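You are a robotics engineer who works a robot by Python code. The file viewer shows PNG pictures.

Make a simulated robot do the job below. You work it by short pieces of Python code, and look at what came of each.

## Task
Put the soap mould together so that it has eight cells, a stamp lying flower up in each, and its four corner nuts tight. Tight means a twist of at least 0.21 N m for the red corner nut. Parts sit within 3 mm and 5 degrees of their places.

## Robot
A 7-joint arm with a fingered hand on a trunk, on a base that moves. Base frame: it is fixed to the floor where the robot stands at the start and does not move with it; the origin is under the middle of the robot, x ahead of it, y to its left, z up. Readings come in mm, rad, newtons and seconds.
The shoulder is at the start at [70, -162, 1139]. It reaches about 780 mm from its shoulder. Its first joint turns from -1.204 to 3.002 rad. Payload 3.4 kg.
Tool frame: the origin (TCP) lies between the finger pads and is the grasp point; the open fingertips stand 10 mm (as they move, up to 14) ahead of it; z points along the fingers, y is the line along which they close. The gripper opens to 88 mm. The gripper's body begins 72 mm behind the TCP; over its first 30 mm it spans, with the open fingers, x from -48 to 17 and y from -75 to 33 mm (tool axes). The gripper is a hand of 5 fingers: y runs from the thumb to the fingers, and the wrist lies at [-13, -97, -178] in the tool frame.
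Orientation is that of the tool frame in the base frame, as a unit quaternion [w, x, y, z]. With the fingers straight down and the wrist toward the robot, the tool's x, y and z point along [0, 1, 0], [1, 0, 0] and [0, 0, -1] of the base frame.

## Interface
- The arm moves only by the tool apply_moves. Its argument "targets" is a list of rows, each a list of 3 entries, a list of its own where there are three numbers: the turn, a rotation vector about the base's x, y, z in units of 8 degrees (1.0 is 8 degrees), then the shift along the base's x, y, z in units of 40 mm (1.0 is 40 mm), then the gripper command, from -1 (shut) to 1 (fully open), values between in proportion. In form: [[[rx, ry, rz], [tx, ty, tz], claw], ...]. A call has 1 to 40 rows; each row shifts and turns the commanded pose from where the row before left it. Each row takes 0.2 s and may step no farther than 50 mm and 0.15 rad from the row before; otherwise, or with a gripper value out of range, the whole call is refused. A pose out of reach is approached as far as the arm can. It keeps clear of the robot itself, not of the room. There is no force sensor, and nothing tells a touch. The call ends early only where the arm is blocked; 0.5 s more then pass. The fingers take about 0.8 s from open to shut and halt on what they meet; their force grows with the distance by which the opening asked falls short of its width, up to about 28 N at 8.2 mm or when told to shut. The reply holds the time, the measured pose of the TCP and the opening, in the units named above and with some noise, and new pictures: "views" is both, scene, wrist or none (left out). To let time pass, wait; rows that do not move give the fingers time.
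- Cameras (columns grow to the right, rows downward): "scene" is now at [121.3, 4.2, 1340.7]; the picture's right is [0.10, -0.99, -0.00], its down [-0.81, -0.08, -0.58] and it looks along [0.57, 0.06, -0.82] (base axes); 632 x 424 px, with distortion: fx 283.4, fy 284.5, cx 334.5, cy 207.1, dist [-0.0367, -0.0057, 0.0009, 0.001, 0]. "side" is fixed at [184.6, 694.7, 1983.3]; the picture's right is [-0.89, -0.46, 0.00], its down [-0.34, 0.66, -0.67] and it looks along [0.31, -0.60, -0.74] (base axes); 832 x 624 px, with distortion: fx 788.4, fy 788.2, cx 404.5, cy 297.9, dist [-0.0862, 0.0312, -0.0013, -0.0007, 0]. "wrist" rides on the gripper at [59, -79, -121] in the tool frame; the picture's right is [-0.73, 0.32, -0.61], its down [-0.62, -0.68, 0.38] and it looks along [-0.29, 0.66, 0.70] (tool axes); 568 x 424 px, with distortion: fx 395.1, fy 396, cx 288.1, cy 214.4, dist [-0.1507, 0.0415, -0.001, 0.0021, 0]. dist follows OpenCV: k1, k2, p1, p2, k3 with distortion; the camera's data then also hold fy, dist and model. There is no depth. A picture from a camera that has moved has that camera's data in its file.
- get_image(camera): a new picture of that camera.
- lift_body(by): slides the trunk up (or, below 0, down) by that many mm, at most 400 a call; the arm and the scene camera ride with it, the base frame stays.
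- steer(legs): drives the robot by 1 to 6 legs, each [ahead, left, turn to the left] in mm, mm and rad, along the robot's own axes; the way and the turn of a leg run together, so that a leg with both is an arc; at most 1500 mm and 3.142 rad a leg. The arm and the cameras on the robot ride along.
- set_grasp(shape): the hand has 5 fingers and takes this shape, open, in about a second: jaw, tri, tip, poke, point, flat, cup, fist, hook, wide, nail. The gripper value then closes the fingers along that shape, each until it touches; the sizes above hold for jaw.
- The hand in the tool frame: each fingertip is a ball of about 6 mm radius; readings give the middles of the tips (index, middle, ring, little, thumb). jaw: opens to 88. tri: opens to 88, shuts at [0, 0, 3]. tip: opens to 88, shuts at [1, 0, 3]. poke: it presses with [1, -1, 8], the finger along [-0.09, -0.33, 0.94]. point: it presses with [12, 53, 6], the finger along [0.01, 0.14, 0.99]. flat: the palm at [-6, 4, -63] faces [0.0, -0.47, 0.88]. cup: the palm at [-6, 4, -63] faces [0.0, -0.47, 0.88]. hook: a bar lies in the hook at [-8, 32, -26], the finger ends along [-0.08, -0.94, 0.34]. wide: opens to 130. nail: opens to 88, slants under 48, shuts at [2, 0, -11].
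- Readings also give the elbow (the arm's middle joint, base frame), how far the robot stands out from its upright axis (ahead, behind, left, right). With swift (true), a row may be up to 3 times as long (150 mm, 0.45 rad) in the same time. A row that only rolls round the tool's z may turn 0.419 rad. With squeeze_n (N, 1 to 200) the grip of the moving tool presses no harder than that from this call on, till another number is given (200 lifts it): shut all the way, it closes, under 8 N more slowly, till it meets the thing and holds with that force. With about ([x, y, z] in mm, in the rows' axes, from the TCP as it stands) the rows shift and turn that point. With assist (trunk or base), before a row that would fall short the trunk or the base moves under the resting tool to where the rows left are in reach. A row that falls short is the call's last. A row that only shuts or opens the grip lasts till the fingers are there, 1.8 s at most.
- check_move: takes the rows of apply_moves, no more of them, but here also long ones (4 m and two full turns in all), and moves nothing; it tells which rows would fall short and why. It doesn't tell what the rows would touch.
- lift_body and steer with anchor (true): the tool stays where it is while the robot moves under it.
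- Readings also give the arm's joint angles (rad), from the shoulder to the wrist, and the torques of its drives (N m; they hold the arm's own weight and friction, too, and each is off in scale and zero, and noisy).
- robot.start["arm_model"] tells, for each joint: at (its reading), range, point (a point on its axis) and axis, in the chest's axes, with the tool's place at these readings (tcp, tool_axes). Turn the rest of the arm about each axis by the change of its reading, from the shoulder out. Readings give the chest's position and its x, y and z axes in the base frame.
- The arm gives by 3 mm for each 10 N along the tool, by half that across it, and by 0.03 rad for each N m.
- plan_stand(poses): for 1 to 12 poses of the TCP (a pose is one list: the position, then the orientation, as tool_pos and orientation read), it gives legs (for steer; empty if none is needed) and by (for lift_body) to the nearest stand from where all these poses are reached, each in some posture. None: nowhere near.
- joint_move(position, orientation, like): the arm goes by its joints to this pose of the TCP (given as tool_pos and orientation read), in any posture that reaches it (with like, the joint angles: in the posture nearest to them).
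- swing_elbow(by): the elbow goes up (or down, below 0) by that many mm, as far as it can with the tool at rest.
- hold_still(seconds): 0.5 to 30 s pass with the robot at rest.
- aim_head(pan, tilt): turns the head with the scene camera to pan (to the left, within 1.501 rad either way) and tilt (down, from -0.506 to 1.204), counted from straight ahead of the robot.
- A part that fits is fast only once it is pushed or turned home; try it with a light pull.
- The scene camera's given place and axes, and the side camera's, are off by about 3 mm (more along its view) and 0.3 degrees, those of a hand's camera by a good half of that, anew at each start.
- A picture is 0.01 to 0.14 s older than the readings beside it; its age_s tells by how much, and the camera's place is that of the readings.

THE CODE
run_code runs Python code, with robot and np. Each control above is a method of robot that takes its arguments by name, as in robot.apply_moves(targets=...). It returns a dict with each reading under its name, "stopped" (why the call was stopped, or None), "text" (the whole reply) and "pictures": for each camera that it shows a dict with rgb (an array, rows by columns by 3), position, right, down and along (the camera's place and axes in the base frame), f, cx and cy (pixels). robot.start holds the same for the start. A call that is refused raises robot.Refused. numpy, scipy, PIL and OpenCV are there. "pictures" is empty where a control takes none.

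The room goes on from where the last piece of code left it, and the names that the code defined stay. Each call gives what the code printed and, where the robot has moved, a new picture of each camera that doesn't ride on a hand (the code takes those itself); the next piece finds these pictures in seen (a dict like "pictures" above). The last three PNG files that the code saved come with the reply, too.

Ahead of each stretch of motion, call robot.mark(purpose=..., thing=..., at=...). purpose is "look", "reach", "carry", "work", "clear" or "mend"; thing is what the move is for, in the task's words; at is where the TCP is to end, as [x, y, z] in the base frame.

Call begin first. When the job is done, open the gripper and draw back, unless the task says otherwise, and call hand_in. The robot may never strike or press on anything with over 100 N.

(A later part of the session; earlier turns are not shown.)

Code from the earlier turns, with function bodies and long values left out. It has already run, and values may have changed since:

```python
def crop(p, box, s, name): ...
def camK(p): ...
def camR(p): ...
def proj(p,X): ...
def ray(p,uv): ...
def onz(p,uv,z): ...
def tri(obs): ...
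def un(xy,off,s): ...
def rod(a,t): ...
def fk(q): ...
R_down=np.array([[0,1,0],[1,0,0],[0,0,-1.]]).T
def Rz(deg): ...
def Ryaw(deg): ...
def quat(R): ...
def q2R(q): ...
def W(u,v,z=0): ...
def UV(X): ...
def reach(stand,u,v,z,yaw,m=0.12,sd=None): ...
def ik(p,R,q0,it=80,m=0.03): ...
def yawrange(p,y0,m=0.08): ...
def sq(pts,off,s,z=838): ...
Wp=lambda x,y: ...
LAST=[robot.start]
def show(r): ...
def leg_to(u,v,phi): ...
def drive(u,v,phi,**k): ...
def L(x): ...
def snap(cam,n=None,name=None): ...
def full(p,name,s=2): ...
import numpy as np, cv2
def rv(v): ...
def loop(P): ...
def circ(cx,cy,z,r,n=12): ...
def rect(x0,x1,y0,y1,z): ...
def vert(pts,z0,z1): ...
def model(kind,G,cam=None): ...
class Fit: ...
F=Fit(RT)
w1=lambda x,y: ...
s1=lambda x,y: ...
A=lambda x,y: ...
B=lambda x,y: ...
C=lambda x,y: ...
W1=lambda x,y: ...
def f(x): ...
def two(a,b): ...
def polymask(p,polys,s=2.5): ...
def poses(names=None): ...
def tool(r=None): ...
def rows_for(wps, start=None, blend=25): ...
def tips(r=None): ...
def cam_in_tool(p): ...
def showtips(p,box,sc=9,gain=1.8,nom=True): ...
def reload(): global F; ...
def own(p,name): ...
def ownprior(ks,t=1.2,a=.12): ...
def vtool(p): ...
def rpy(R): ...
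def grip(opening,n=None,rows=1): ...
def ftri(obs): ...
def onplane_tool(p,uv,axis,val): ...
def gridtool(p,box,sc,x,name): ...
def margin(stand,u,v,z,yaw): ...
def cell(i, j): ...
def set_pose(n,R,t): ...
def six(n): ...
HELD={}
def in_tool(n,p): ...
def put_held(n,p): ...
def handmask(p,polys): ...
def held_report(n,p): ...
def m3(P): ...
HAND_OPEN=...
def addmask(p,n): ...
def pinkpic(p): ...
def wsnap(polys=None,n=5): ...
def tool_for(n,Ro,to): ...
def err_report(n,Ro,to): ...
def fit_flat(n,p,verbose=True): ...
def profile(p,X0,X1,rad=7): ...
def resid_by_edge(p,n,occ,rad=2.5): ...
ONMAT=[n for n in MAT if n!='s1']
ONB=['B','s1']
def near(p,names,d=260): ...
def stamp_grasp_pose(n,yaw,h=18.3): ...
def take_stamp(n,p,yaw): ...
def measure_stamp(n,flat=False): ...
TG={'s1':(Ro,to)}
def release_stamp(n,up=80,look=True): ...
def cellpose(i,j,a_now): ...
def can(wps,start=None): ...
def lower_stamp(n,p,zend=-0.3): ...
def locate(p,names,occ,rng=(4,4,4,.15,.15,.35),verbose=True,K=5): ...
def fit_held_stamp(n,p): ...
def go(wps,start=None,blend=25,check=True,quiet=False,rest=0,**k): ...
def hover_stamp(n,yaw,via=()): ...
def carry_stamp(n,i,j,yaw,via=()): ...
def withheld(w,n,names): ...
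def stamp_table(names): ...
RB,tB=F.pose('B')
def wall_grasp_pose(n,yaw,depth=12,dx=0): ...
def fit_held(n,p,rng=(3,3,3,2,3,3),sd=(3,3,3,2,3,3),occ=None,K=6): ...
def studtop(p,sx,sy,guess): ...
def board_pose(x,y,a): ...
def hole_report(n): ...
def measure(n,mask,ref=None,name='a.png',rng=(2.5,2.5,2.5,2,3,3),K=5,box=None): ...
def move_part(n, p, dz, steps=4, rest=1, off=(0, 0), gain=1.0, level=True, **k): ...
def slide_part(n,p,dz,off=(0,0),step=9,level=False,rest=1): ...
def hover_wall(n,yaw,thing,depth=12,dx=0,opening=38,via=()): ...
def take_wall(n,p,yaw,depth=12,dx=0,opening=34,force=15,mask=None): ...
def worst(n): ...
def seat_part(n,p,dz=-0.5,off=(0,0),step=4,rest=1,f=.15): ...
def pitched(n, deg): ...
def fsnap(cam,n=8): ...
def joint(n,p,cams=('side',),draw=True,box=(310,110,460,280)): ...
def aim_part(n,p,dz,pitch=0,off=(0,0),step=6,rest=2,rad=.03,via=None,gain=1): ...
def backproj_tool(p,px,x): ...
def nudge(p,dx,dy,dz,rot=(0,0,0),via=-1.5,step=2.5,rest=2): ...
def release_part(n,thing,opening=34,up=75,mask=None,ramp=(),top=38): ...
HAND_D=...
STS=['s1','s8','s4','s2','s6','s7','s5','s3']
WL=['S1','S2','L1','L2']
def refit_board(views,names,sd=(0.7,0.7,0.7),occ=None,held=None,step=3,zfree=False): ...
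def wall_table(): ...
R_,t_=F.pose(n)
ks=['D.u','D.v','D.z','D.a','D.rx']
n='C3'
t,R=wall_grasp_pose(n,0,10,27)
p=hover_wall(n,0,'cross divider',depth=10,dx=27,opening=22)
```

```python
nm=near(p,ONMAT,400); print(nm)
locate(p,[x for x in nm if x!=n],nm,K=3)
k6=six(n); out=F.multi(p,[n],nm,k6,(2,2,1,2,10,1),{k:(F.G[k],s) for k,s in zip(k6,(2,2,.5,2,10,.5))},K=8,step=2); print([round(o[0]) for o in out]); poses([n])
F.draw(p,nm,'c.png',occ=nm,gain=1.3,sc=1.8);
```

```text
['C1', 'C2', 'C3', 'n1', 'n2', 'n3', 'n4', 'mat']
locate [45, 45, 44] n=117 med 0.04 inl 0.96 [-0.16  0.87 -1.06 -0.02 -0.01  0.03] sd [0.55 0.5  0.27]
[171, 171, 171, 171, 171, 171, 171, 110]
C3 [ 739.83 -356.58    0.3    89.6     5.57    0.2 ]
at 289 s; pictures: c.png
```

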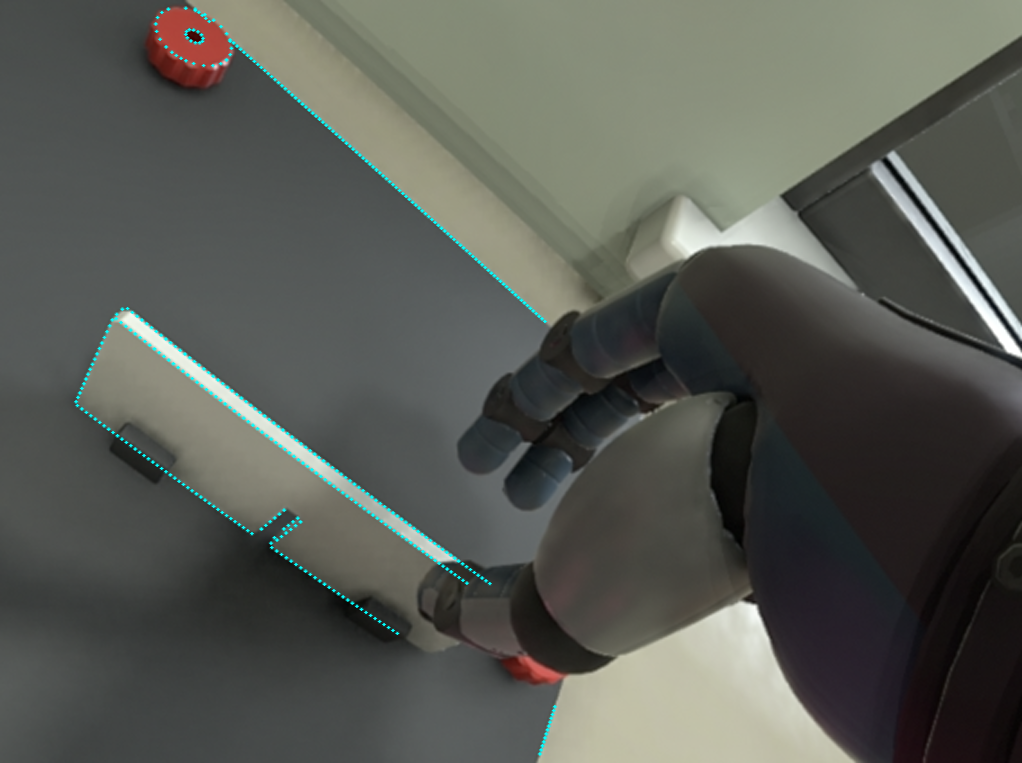

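```python
F.G['C3.u']=740.6; F.G['C3.rx']=0.; F.G['C3.ry']=0.; F.G['C3.z']=0.
p=take_wall(n,p,0,depth=11,dx=27,opening=21,force=12,mask=HAND_D)
def c_target(y):
    # line through the two grooves
    gl=((F.pose('L1')[1]-tB)@RB)[1]; gn=((F.pose('L2')[1]-tB)@RB)[1]; xd=((F.pose('D')[1]+F.pose('D')[0]@[y,0,0]-tB)@RB)[0]
    R_,t_=board_pose(xd,y+(gl+gn)/2,np.degrees((gl-gn)/121)); print('target',xd,y+(gl+gn)/2,np.degrees((gl-gn)/121)); return R_,t_+[0,0,2.7]
TG[n]=c_target(-60)
t0,R0=tool(); t1,R1=tool_for(n,TG[n][0],TG[n][1]+[0,0,66]); print(t1,rpy(R1))
```

```text
t 292.0 stop None tcp(uv) [ 740.78 -383.01  860.3 ] rpy [-0.34  0.32 -0.61] gap 0.0 base [ 136.5  -275.08] 20.74 chest z 1305.0
   q [0.916, 0.939, -1.536, 1.45, 0.454, -0.805, 1.442] tq [8.28, 2.97, 3.3, 1.49, -0.29, 0.06, 0.02] elbow [ 493.75 -557.93 1180.3 ]
   tips [[8.0, 2.9, 4.4], [-6.7, 4.6, 2.8]] [-0.2, -7.6, 2.8]
locate [42, 42, 42] n=96 med 0.04 inl 0.99 [ 0.09 -0.67 -0.61 -0.02  0.02  0.01] sd [0.4  0.63 0.62]
held [77, 77, 76, 76, 76, 70] med 0.11 inl 0.87 sd [0.16 0.07 0.31 0.16 0.12 0.27]
   C3 in hand [26.43 -0.39 30.57] rot(y,x,-z of tool) [-2.02 -1.76 -1.31]
C3 [ 740.35 -357.25    3.08   88.25   -1.64    2.18]
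target -0.7073997523065055 -60.06254926740315 0.707548753862023
[ 522.12 -816.79  937.51] [  2.05   1.74 -92.27]
at 292 s; pictures: scene, side, c.png
```

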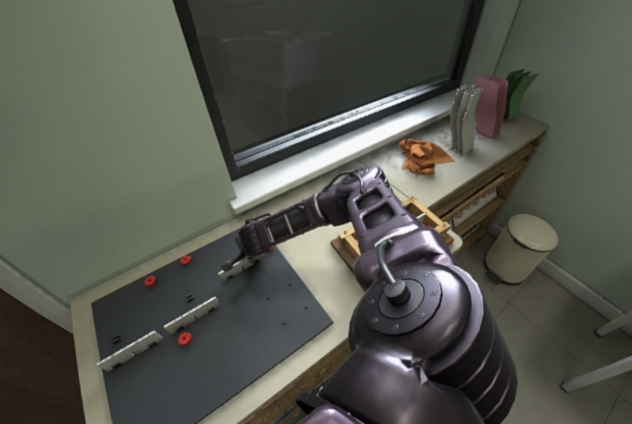

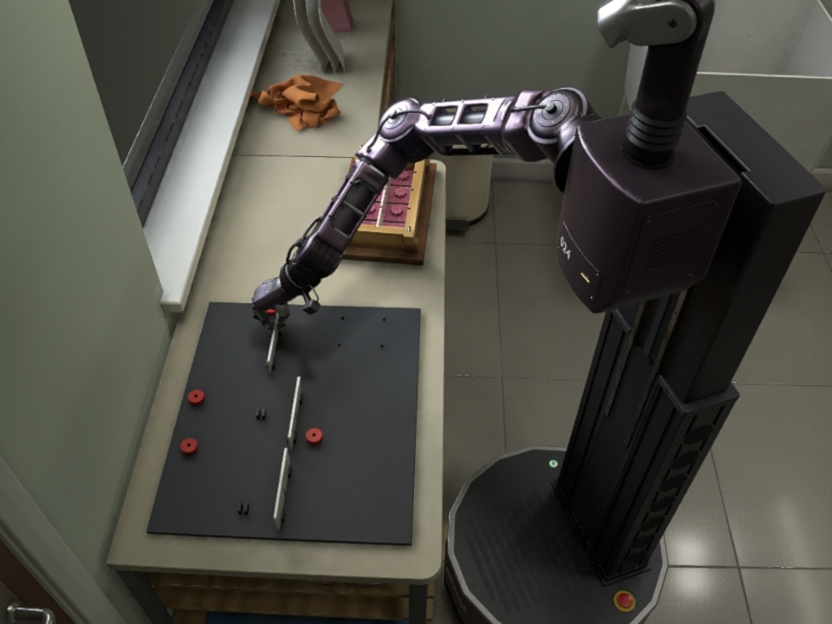

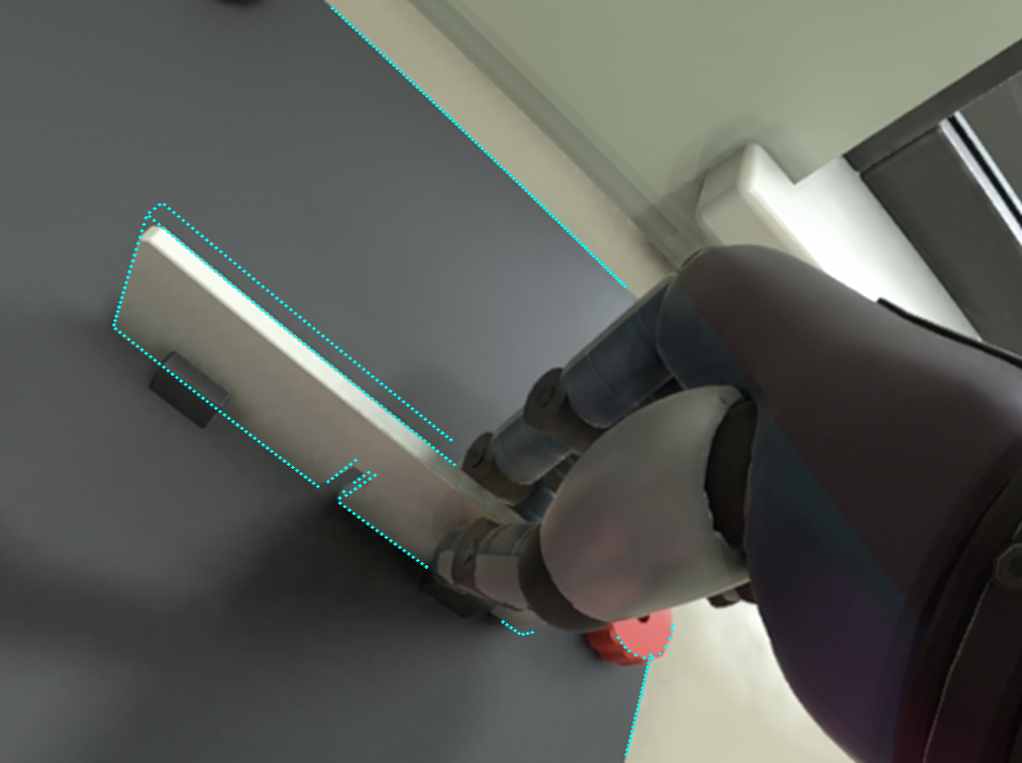

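```python
import itertools,time
def fit_wide(n,p,base,yaws=(0,),pitches=(0,),rolls=(0,),rng=(2.5,2.5,2.5,3,3,3)):
    # base: in-hand pose (R,t); starts are turned about the grip point
    t_,R_=vtool(p); g=np.array([0,-1.5,3.]); best=[]; k6=six(n)
    for yw,pt,rl in itertools.product(yaws,pitches,rolls):
        Rr=rv(np.radians([rl,pt,-yw])); set_pose(n,R_@Rr@base[0],t_+R_@(g+Rr@(base[1]-g)))
        out=F.multi(p,[n],[n],k6,rng,{k:(F.G[k],6) for k in k6},K=2,step=3); best.append((out[0][0],out[0][1]))
    best.sort(key=lambda x:-x[0]); print('   starts',[round(b[0]) for b in best]); F.G.update(best[0][1]); fit_held(n,p,rng=(.5,.5,.5,.5,.5,.5),K=2)
BASE_C=(R_down.T@Rz(90),np.array([27,-1.5,33.5]))
T0=time.time(); fit_wide(n,p,BASE_C,yaws=(0,),pitches=(0,),rolls=(-5,0,5)); print(time.time()-T0)
poses([n]); F.draw(p,[n],'c.png',occ=[n],gain=1.3,sc=1.8);
```

```text
starts [108, 94, 58]
held [108, 108] med 0.09 inl 0.88 sd [0.1  0.06 0.21 0.11 0.1  0.2 ]
   C3 in hand [26.41  1.28 33.84] rot(y,x,-z of tool) [-0.03 -6.21 -0.04]
3.607114553451538
C3 [ 742.02 -357.29  -11.88   89.52   -6.06    0.2 ]
at 292 s; pictures: c.png
```

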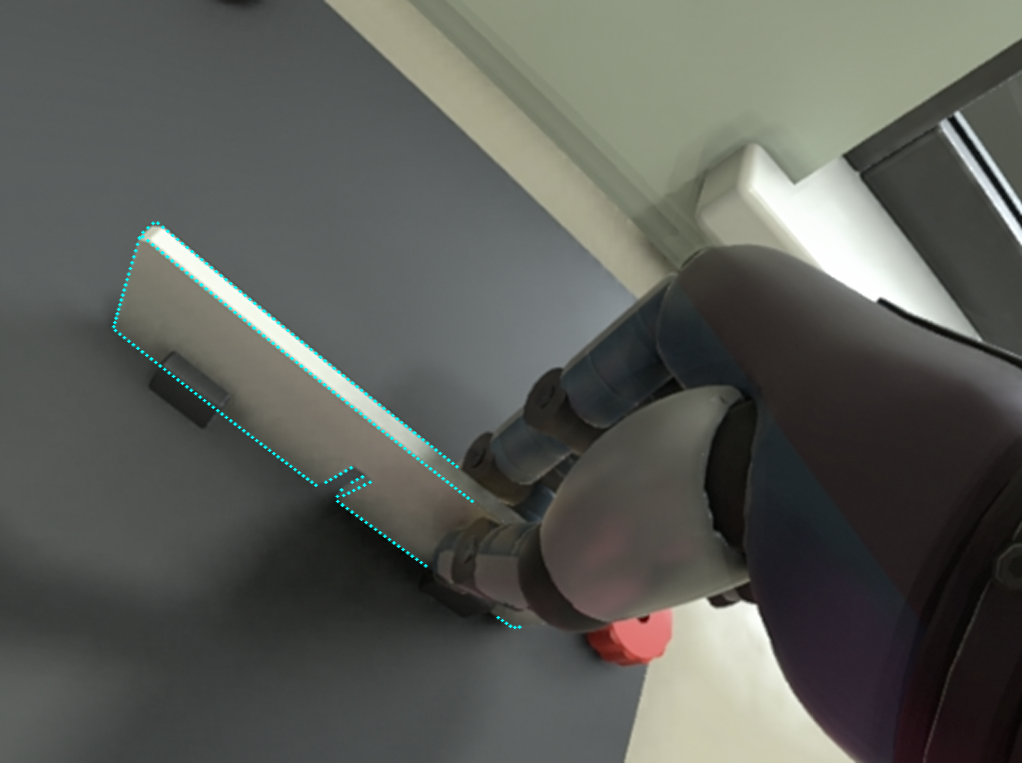

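```python
def turned(base,yw,pt,rl):
    g=np.array([0,-1.5,3.]); Rr=rv(np.radians([rl,pt,-yw])); return Rr@base[0],g+Rr@(base[1]-g)
def carry_C(n,guess,dz=64):
    HELD[n]=guess; t0,R0=tool(); t1,R1=tool_for(n,TG[n][0],TG[n][1]+[0,0,dz]); tf,_=tool_for(n,*TG[n])
    robot.mark(purpose='carry',thing='cross divider',at=L(W(*tf)))
    wps=[(t0+[0,0,18],R0,None,10),(np.r_[t0[:2],935],R0,None,35),(np.r_[t1[:2]+[15,50],965],R1,None,40),(np.r_[t1[:2],t1[2]+14],R1,None,25),(t1,R1,None,15)]
    print(t1,rpy(R1),can(wps+[(tf,R1,None,15)]),len(rows_for(wps)[0]))
    go(wps,blend=20,rest=2); print(LAST[0]['fingertips'])
def measure_wide(n,base,name='a.png',**k):
    p=wsnap(HAND_D); fit_wide(n,p,base,**k); occ=ONB+[n]; locate(p,ONB,occ); put_held(n,p); hole_report(n); F.draw(p,occ,name,occ=occ,gain=1.15); return p
carry_C(n,turned(BASE_C,6,0,-3))
p=measure_wide(n,BASE_C,yaws=(0,6,12),pitches=(-6,0,6),rolls=(-5,0,5))
```

```text
[ 522.44 -816.51  939.34] [ -0.16   2.99 -99.62] every row is in reach 21
t 297.4 stop None tcp(uv) [ 520.87 -817.11  940.1 ] rpy [  0.06   2.88 -99.  ] gap 0.0 base [ 136.5  -275.08] 20.74 chest z 1305.7
   q [0.702, 1.738, -1.628, 1.501, 1.096, -0.932, 2.253] tq [1.85, 7.25, 2.68, -1.53, -0.5, -0.19, 0.07] elbow [ 350.24 -694.34 1323.9 ]
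[[8.0, 2.9, 4.4], [-7.9, 5.8, 3.1], [-21.8, -3.3, -55.2], [-30.8, -4.5, -59.8], [-0.1, -7.6, 4.3]]
   starts [122, 121, 121, 121, 121, 120, 118, 118, 118, 118, 88, 87, 84, 84, 79, 73, 66, 65, 65, 63, 58, 28, 28, 17, 17, 17, 13]
held [122, 122] med 0.13 inl 0.97 sd [0.06 0.07 0.18 0.12 0.08 0.22]
   C3 in hand [23.55 -3.89 36.93] rot(y,x,-z of tool) [-4.62 -0.11  7.29]
locate [433, 433, 432, 432, 432] n=1157 med 0.27 inl 0.79 [ 0.16 -0.53  0.44  0.05  0.13  0.11] sd [0.18 0.23 0.11]
   ends off (board axes) [-4.64  3.23 57.67] [-4.17 -1.11 66.59] rot [2.99 4.33 1.95]
at 297 s; pictures: scene, side, a.png
```

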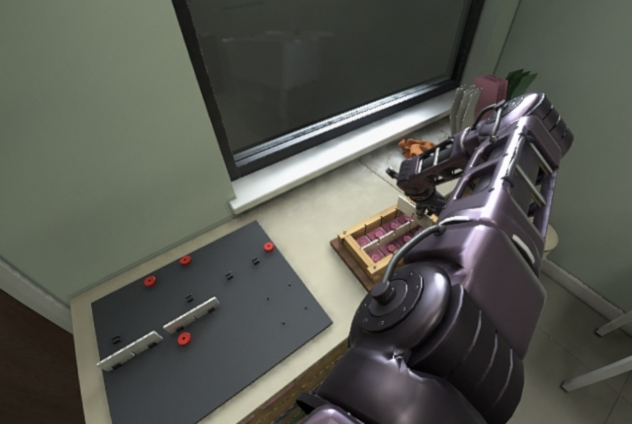

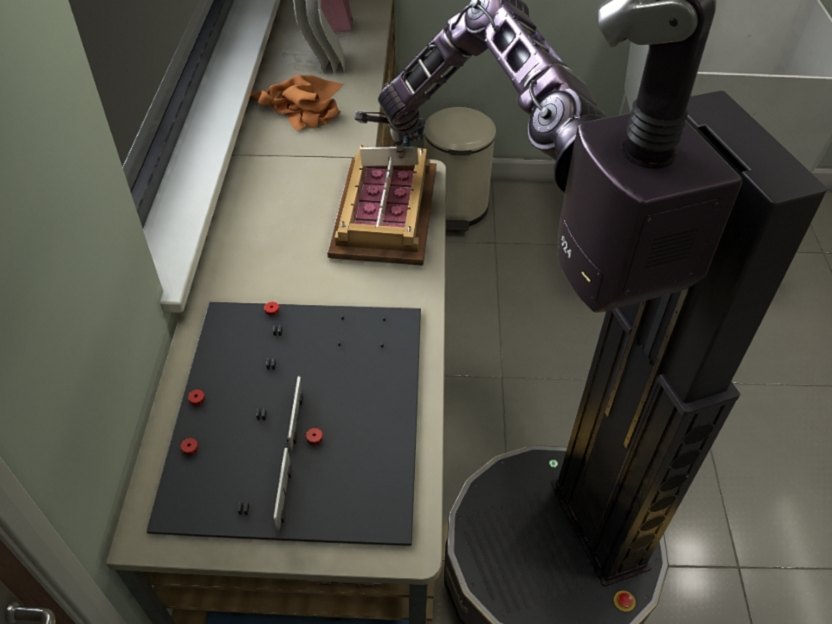

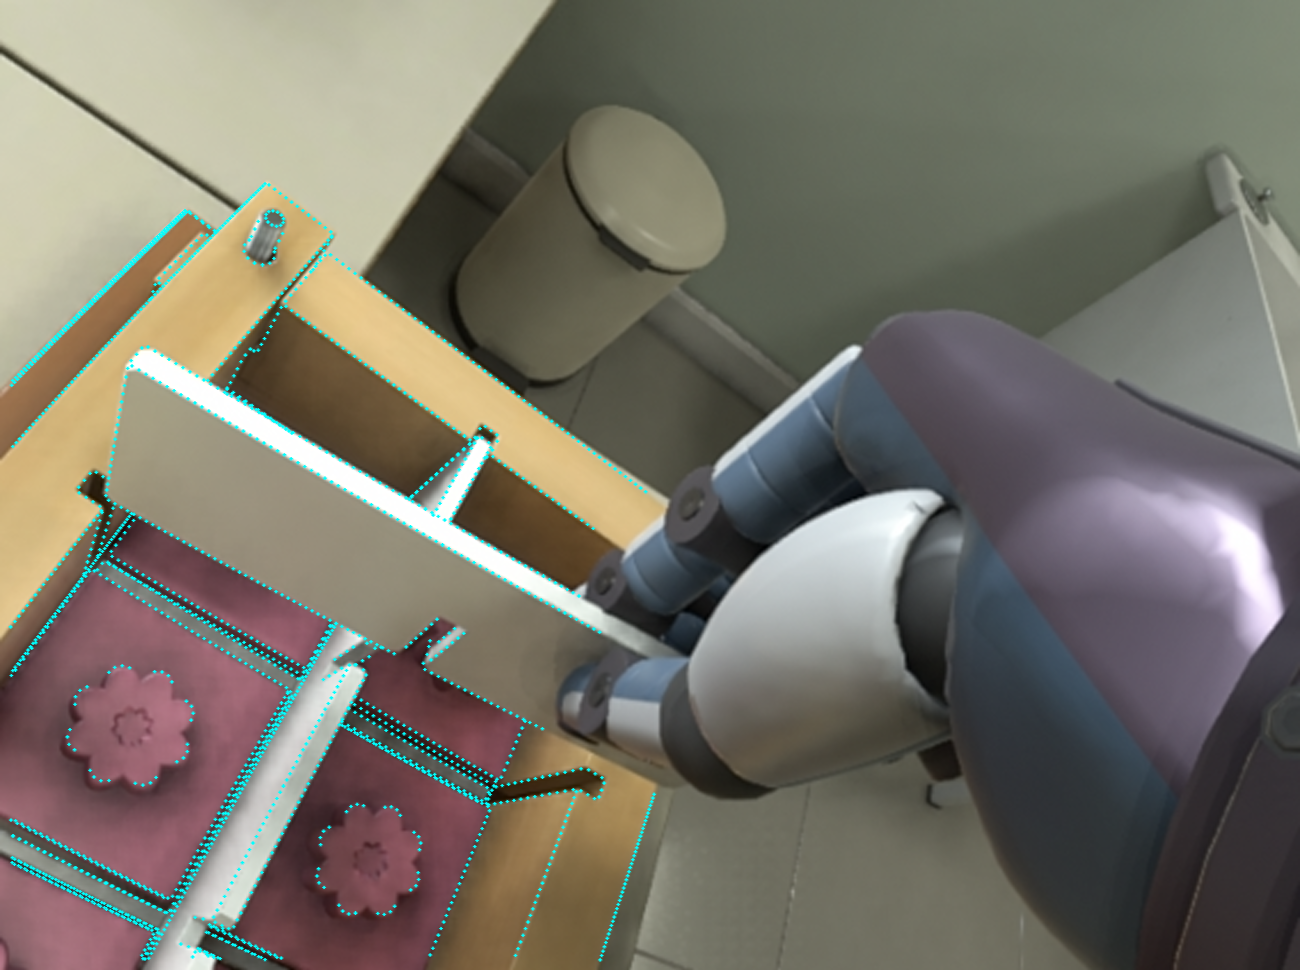

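```python
ks=['D.u','D.v','D.z','D.a','D.rx']
out=F.multi(p,['D'],ONB+[n],ks,(1.5,1,.5,.5,3),{k:(F.G[k],s) for k,s in zip(ks,(1,1,.5,.3,2))},K=5,step=2); print([round(o[0]) for o in out]); hole_report('D')
refit_board([p],STS+WL,held=n,zfree=False,sd=(.4,.4,.4)); stamp_table(STS); wall_table()
F.solve([(p,['D'],ONB+[n])],ks,rads=(2,1.3),prior={k:(F.G[k],s) for k,s in zip(ks,(1,1,.5,.3,2))},step=2); hole_report('D')
TG[n]=c_target(-60); put_held(n,p); hole_report(n); F.draw(p,ONB+[n],'a.png',occ=ONB+[n],gain=1.15,box=(0,60,340,424));
```

```text
[155, 155, 155, 155, 155]
   ends off (board axes) [-1.16  0.35  0.06] [-0.26  0.34  0.06] rot [0.   0.02 0.21]
   wrist 1494 med|r| 0.18 inl 0.88
s1 [ 29.94 -89.6 ] rot 1.9 x 2.5 57.4 y -117.1 -62.1
s8 [ 29.89 -30.98] rot 0.1 x 3.2 56.6 y -57.6 -4.3
s4 [29.96 29.45] rot 0.3 x 3.2 56.7 y 2.7 56.2
s2 [29.82 90.76] rot 0.3 x 3.1 56.6 y 64.0 117.5
s6 [-29.32 -90.67] rot -0.3 x -56.1 -2.6 y -117.4 -63.9
s7 [-29.88 -29.49] rot 0.5 x -56.7 -3.0 y -56.3 -2.6
s5 [-29.69  29.71] rot -0.2 x -56.4 -3.0 y 3.0 56.4
s3 [-29.97  90.07] rot -1.0 x -57.0 -2.9 y 63.0 117.1
S1   ends off (board axes) [-0.08 -0.94  0.21] [-0.08 -0.84  0.21] rot [ 0.    0.   -0.04]
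S2   ends off (board axes) [-0.06  0.64 -0.03] [-0.06  0.74 -0.03] rot [0.   0.   0.04]
L1   ends off (board axes) [-0.19  0.46  0.05] [-0.55  0.46  0.05] rot [ 0.    0.   -0.08]
L2   ends off (board axes) [ 0.63 -0.78  0.06] [ 1.15 -0.78  0.06] rot [ 0.    0.   -0.12]
   wrist 226 med|r| 0.16 inl 0.76
   ends off (board axes) [-1.18  0.25 -0.33] [-0.34  0.25 -0.33] rot [-0.   -0.03  0.2 ]
target -0.8637330480789223 -60.155682058734776 0.5868945983715457
   ends off (board axes) [-4.6   3.32 57.4 ] [-4.15 -1.25 66.13] rot [3.1  4.24 2.06]
at 297 s; pictures: a.png
```

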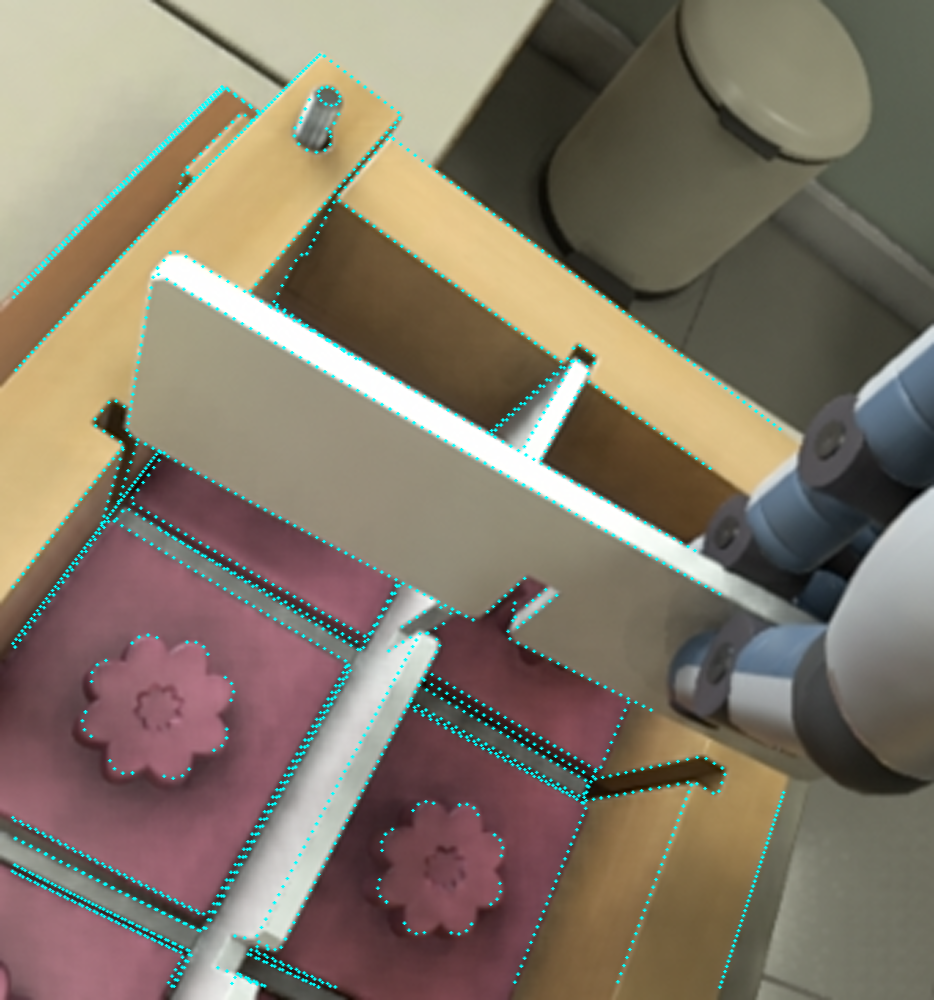

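```python
aim_part(n,p,52,2.2,via=-4,rad=.03)
p=measure(n,HAND_D,rng=(2,2,2,2,2,2),K=6)
```

```text
step [  3.     1.83 -10.51] [-3.16 -2.04 -1.99]
t 299.1 stop None tcp(uv) [ 525.09 -814.23  929.  ] rpy [   2.28   -0.28 -101.2 ] gap 0.0 base [ 136.5  -275.08] 20.74 chest z 1305.7
   q [0.691, 1.695, -1.635, 1.506, 1.005, -0.972, 2.405] tq [1.36, 7.12, 2.22, -1.91, -0.38, -0.16, 0.06] elbow [ 362.26 -692.24 1310.1 ]
held [124, 124, 124, 124, 124, 118] med 0.11 inl 0.98 sd [0.05 0.08 0.18 0.11 0.08 0.19]
   C3 in hand [23.53 -3.5  37.12] rot(y,x,-z of tool) [-4.94  0.48  6.05]
locate [420, 420, 420, 420, 420, 420] n=1041 med 0.21 inl 0.85 [-0.35 -1.06  0.99  0.11  0.02 -0.09] sd [0.15 0.2  0.11]
   ends off (board axes) [ 1.52 -0.9  49.48] [ 1.65  2.19 54.88] rot [ 0.3   2.57 -1.48]
at 299 s; pictures: scene, side, a.png
```

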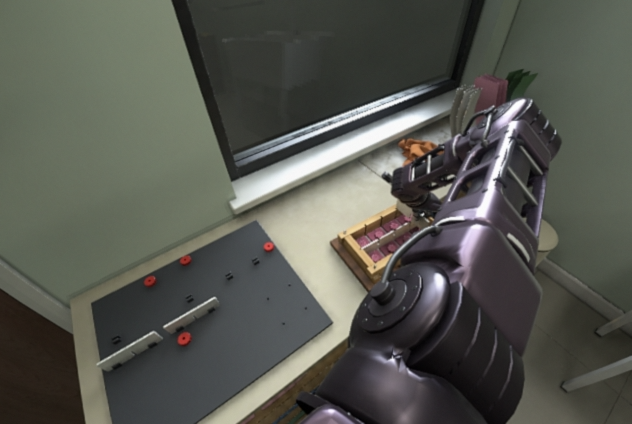

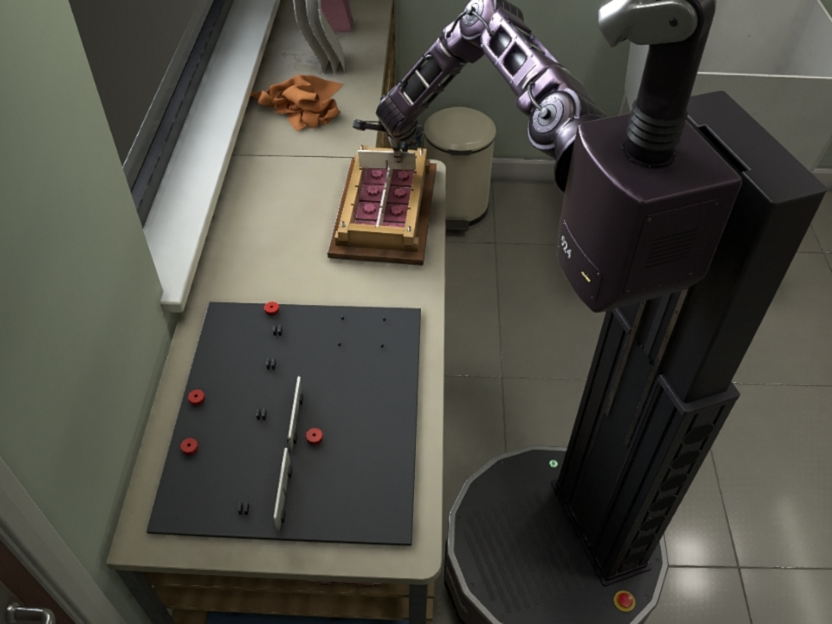

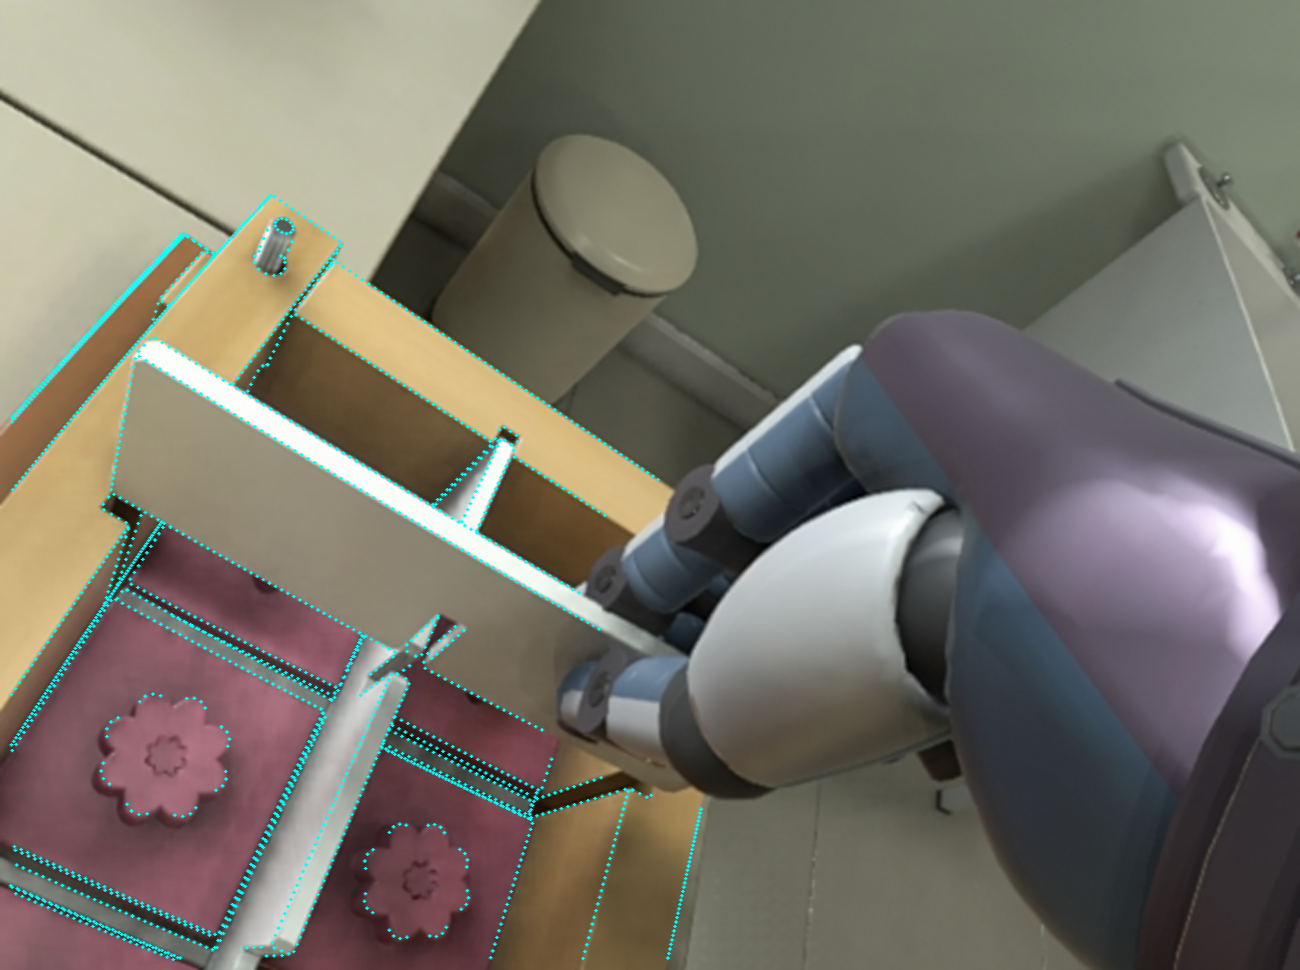

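```python
nudge(p,-1.1,-1.0,-6.3,rot=(-0.2,0,1.25),via=-2.5,step=2)
p=measure(n,HAND_D,rng=(2,2,2,2,2,2),K=6)
```

```text
t 300.6 stop None tcp(uv) [ 523.9  -815.11  923.9 ] rpy [   2.17   -0.17 -100.16] gap 0.0 base [ 136.5  -275.08] 20.74 chest z 1305.7
   q [0.679, 1.686, -1.648, 1.497, 0.993, -0.944, 2.412] tq [1.89, 7.87, 2.27, -1.55, -0.39, -0.18, 0.02] elbow [ 361.62 -688.19 1310.  ]
held [120, 120, 120, 120, 120, 120] med 0.10 inl 0.96 sd [0.07 0.08 0.18 0.14 0.09 0.25]
   C3 in hand [23.5  -3.44 37.16] rot(y,x,-z of tool) [-5.04  0.49  5.97]
locate [427, 427, 427, 427, 427, 427] n=1059 med 0.20 inl 0.83 [ 0.79  0.14  0.71  0.17 -0.07  0.03] sd [0.14 0.2  0.11]
   ends off (board axes) [-0.02 -0.38 42.89] [ 0.11  0.75 48.6 ] rot [ 0.41  2.71 -0.55]
at 301 s; pictures: scene, side, a.png
```

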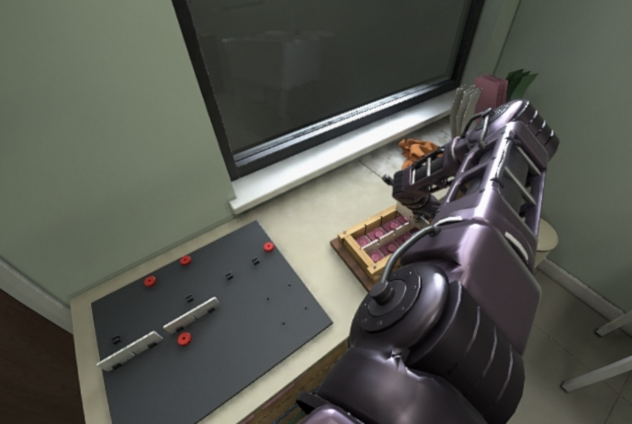

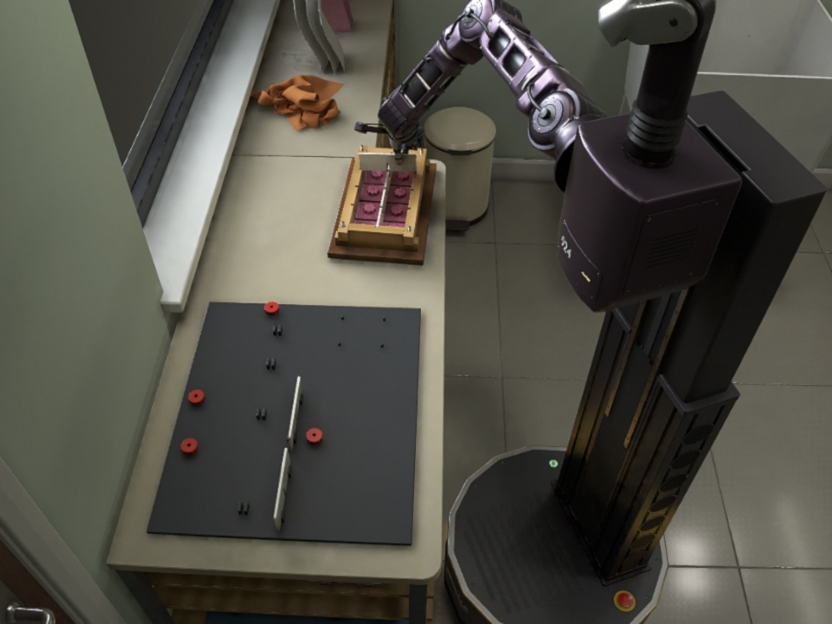

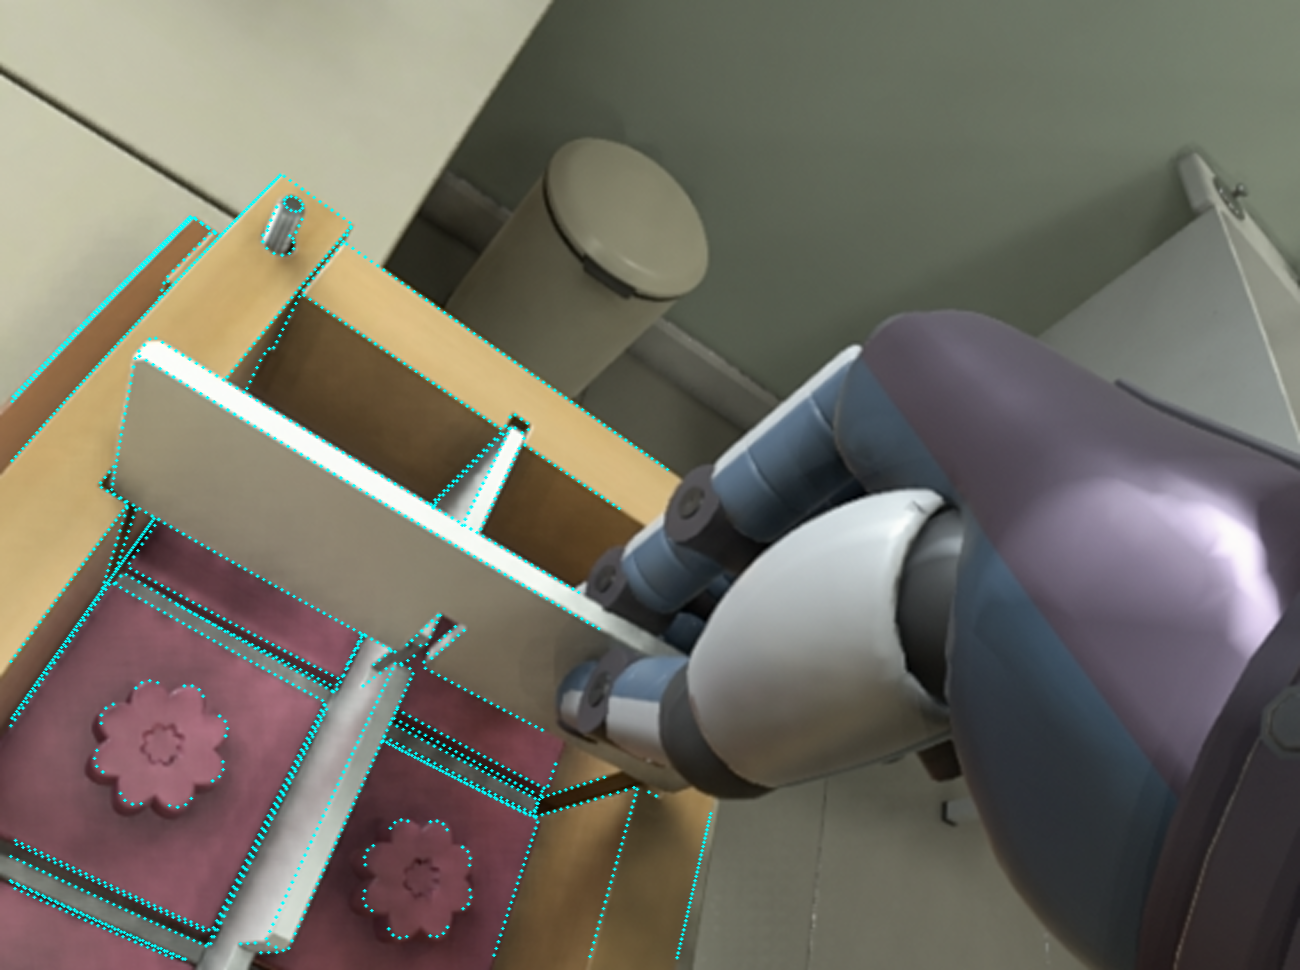

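```python
nudge(p,0,-0.45,-9,rot=(-0.2,0,0.4),via=-1.5,step=2.5)
p=measure(n,HAND_D,rng=(2,2,2,2,2,2),K=6)
```

```text
t 302.3 stop None tcp(uv) [ 524.8  -815.09  913.1 ] rpy [  2.19  -0.06 -99.7 ] gap 0.0 base [ 136.5  -275.08] 20.74 chest z 1305.7
   q [0.668, 1.662, -1.662, 1.473, 0.984, -0.918, 2.423] tq [1.52, 7.29, 2.13, -1.61, -0.38, -0.18, 0.02] elbow [ 366.66 -691.1  1303.8 ]
held [117, 117, 117, 117, 117, 117] med 0.11 inl 0.97 sd [0.08 0.08 0.18 0.15 0.09 0.27]
   C3 in hand [23.2  -3.56 37.29] rot(y,x,-z of tool) [-5.51  0.56  6.12]
locate [449, 449, 449, 449, 449, 449] n=1104 med 0.20 inl 0.83 [ 0.71  0.13  0.72  0.19 -0.09 -0.05] sd [0.12 0.18 0.1 ]
   ends off (board axes) [-0.08  0.08 33.04] [ 0.1  -0.11 39.72] rot [0.52 3.18 0.07]
at 302 s; pictures: scene, side, a.png
```

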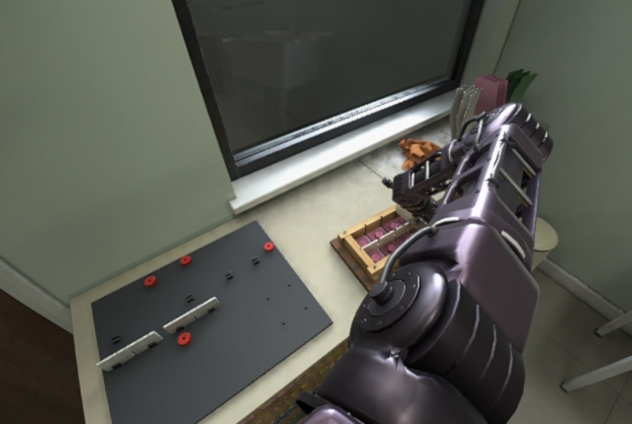

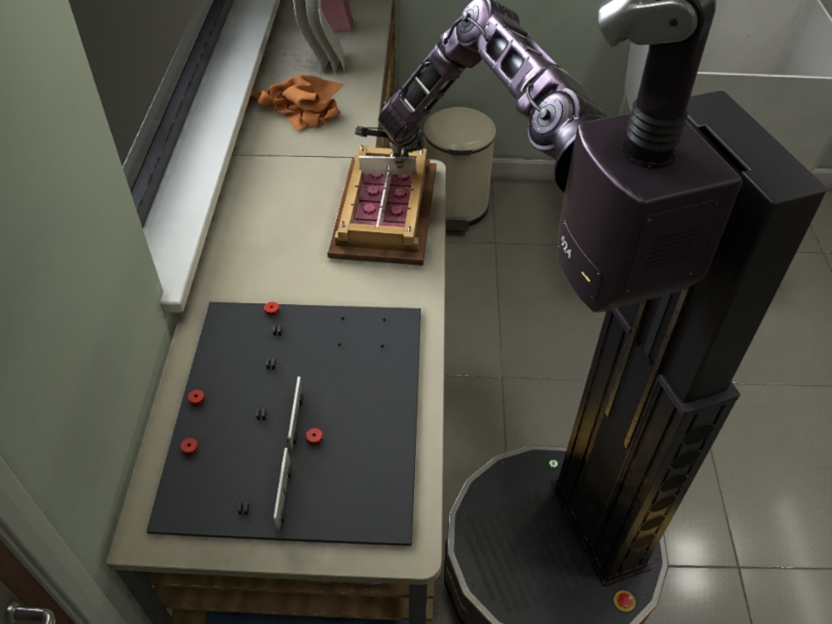

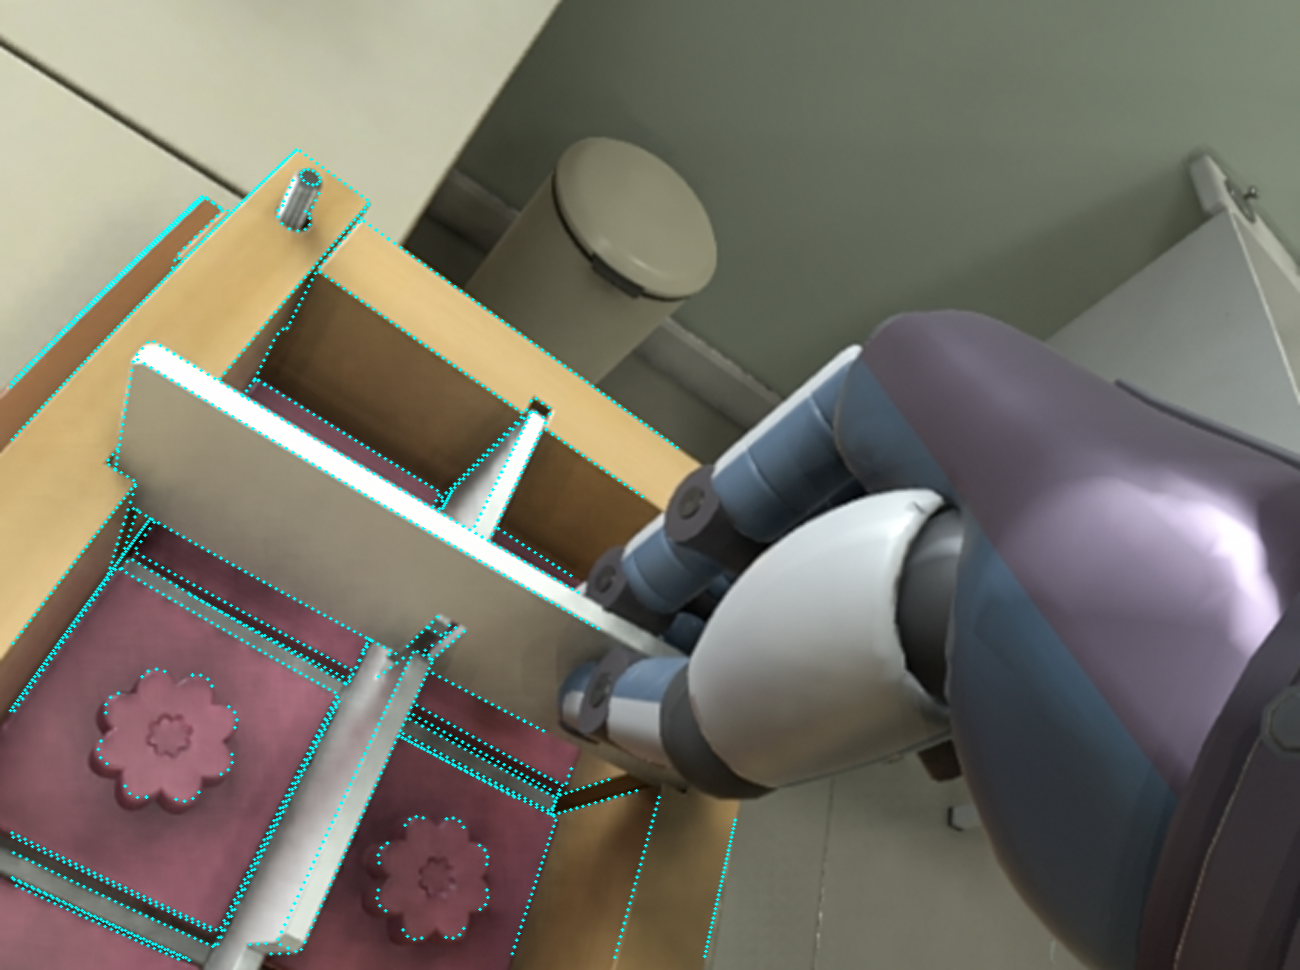

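```python
aim_part(n,p,14,0,via=-10,step=4,rad=.02)
p=measure(n,HAND_D,rng=(2,2,2,2,2,2),K=6)
```

```text
step [ -1.99   0.37 -23.81] [-0.52 -3.18 -0.07]
t 304.4 stop None tcp(uv) [ 522.29 -815.02  890.2 ] rpy [  5.7   -0.64 -99.94] gap 0.0 base [ 136.5  -275.08] 20.74 chest z 1305.7
   q [0.627, 1.611, -1.709, 1.452, 0.887, -0.845, 2.59] tq [1.29, 7.21, 1.66, -1.73, -0.18, -0.2, 0.01] elbow [ 374.21 -688.89 1287.2 ]
held [101, 100, 98, 97, 97, 97] med 0.09 inl 0.97 sd [0.12 0.13 0.3  0.21 0.11 0.37]
   C3 in hand [23.91 -3.44 37.38] rot(y,x,-z of tool) [-4.67  0.69  6.21]
locate [405, 405, 405, 405, 405, 405] n=1080 med 0.20 inl 0.79 [-0.21  0.44  1.29  0.08 -0.09 -0.  ] sd [0.1  0.14 0.09]
   ends off (board axes) [ 0.32  0.32 15.11] [ 0.34 -0.08 12.99] rot [-0.13 -1.01  0.19]
at 304 s; pictures: scene, side, a.png
```

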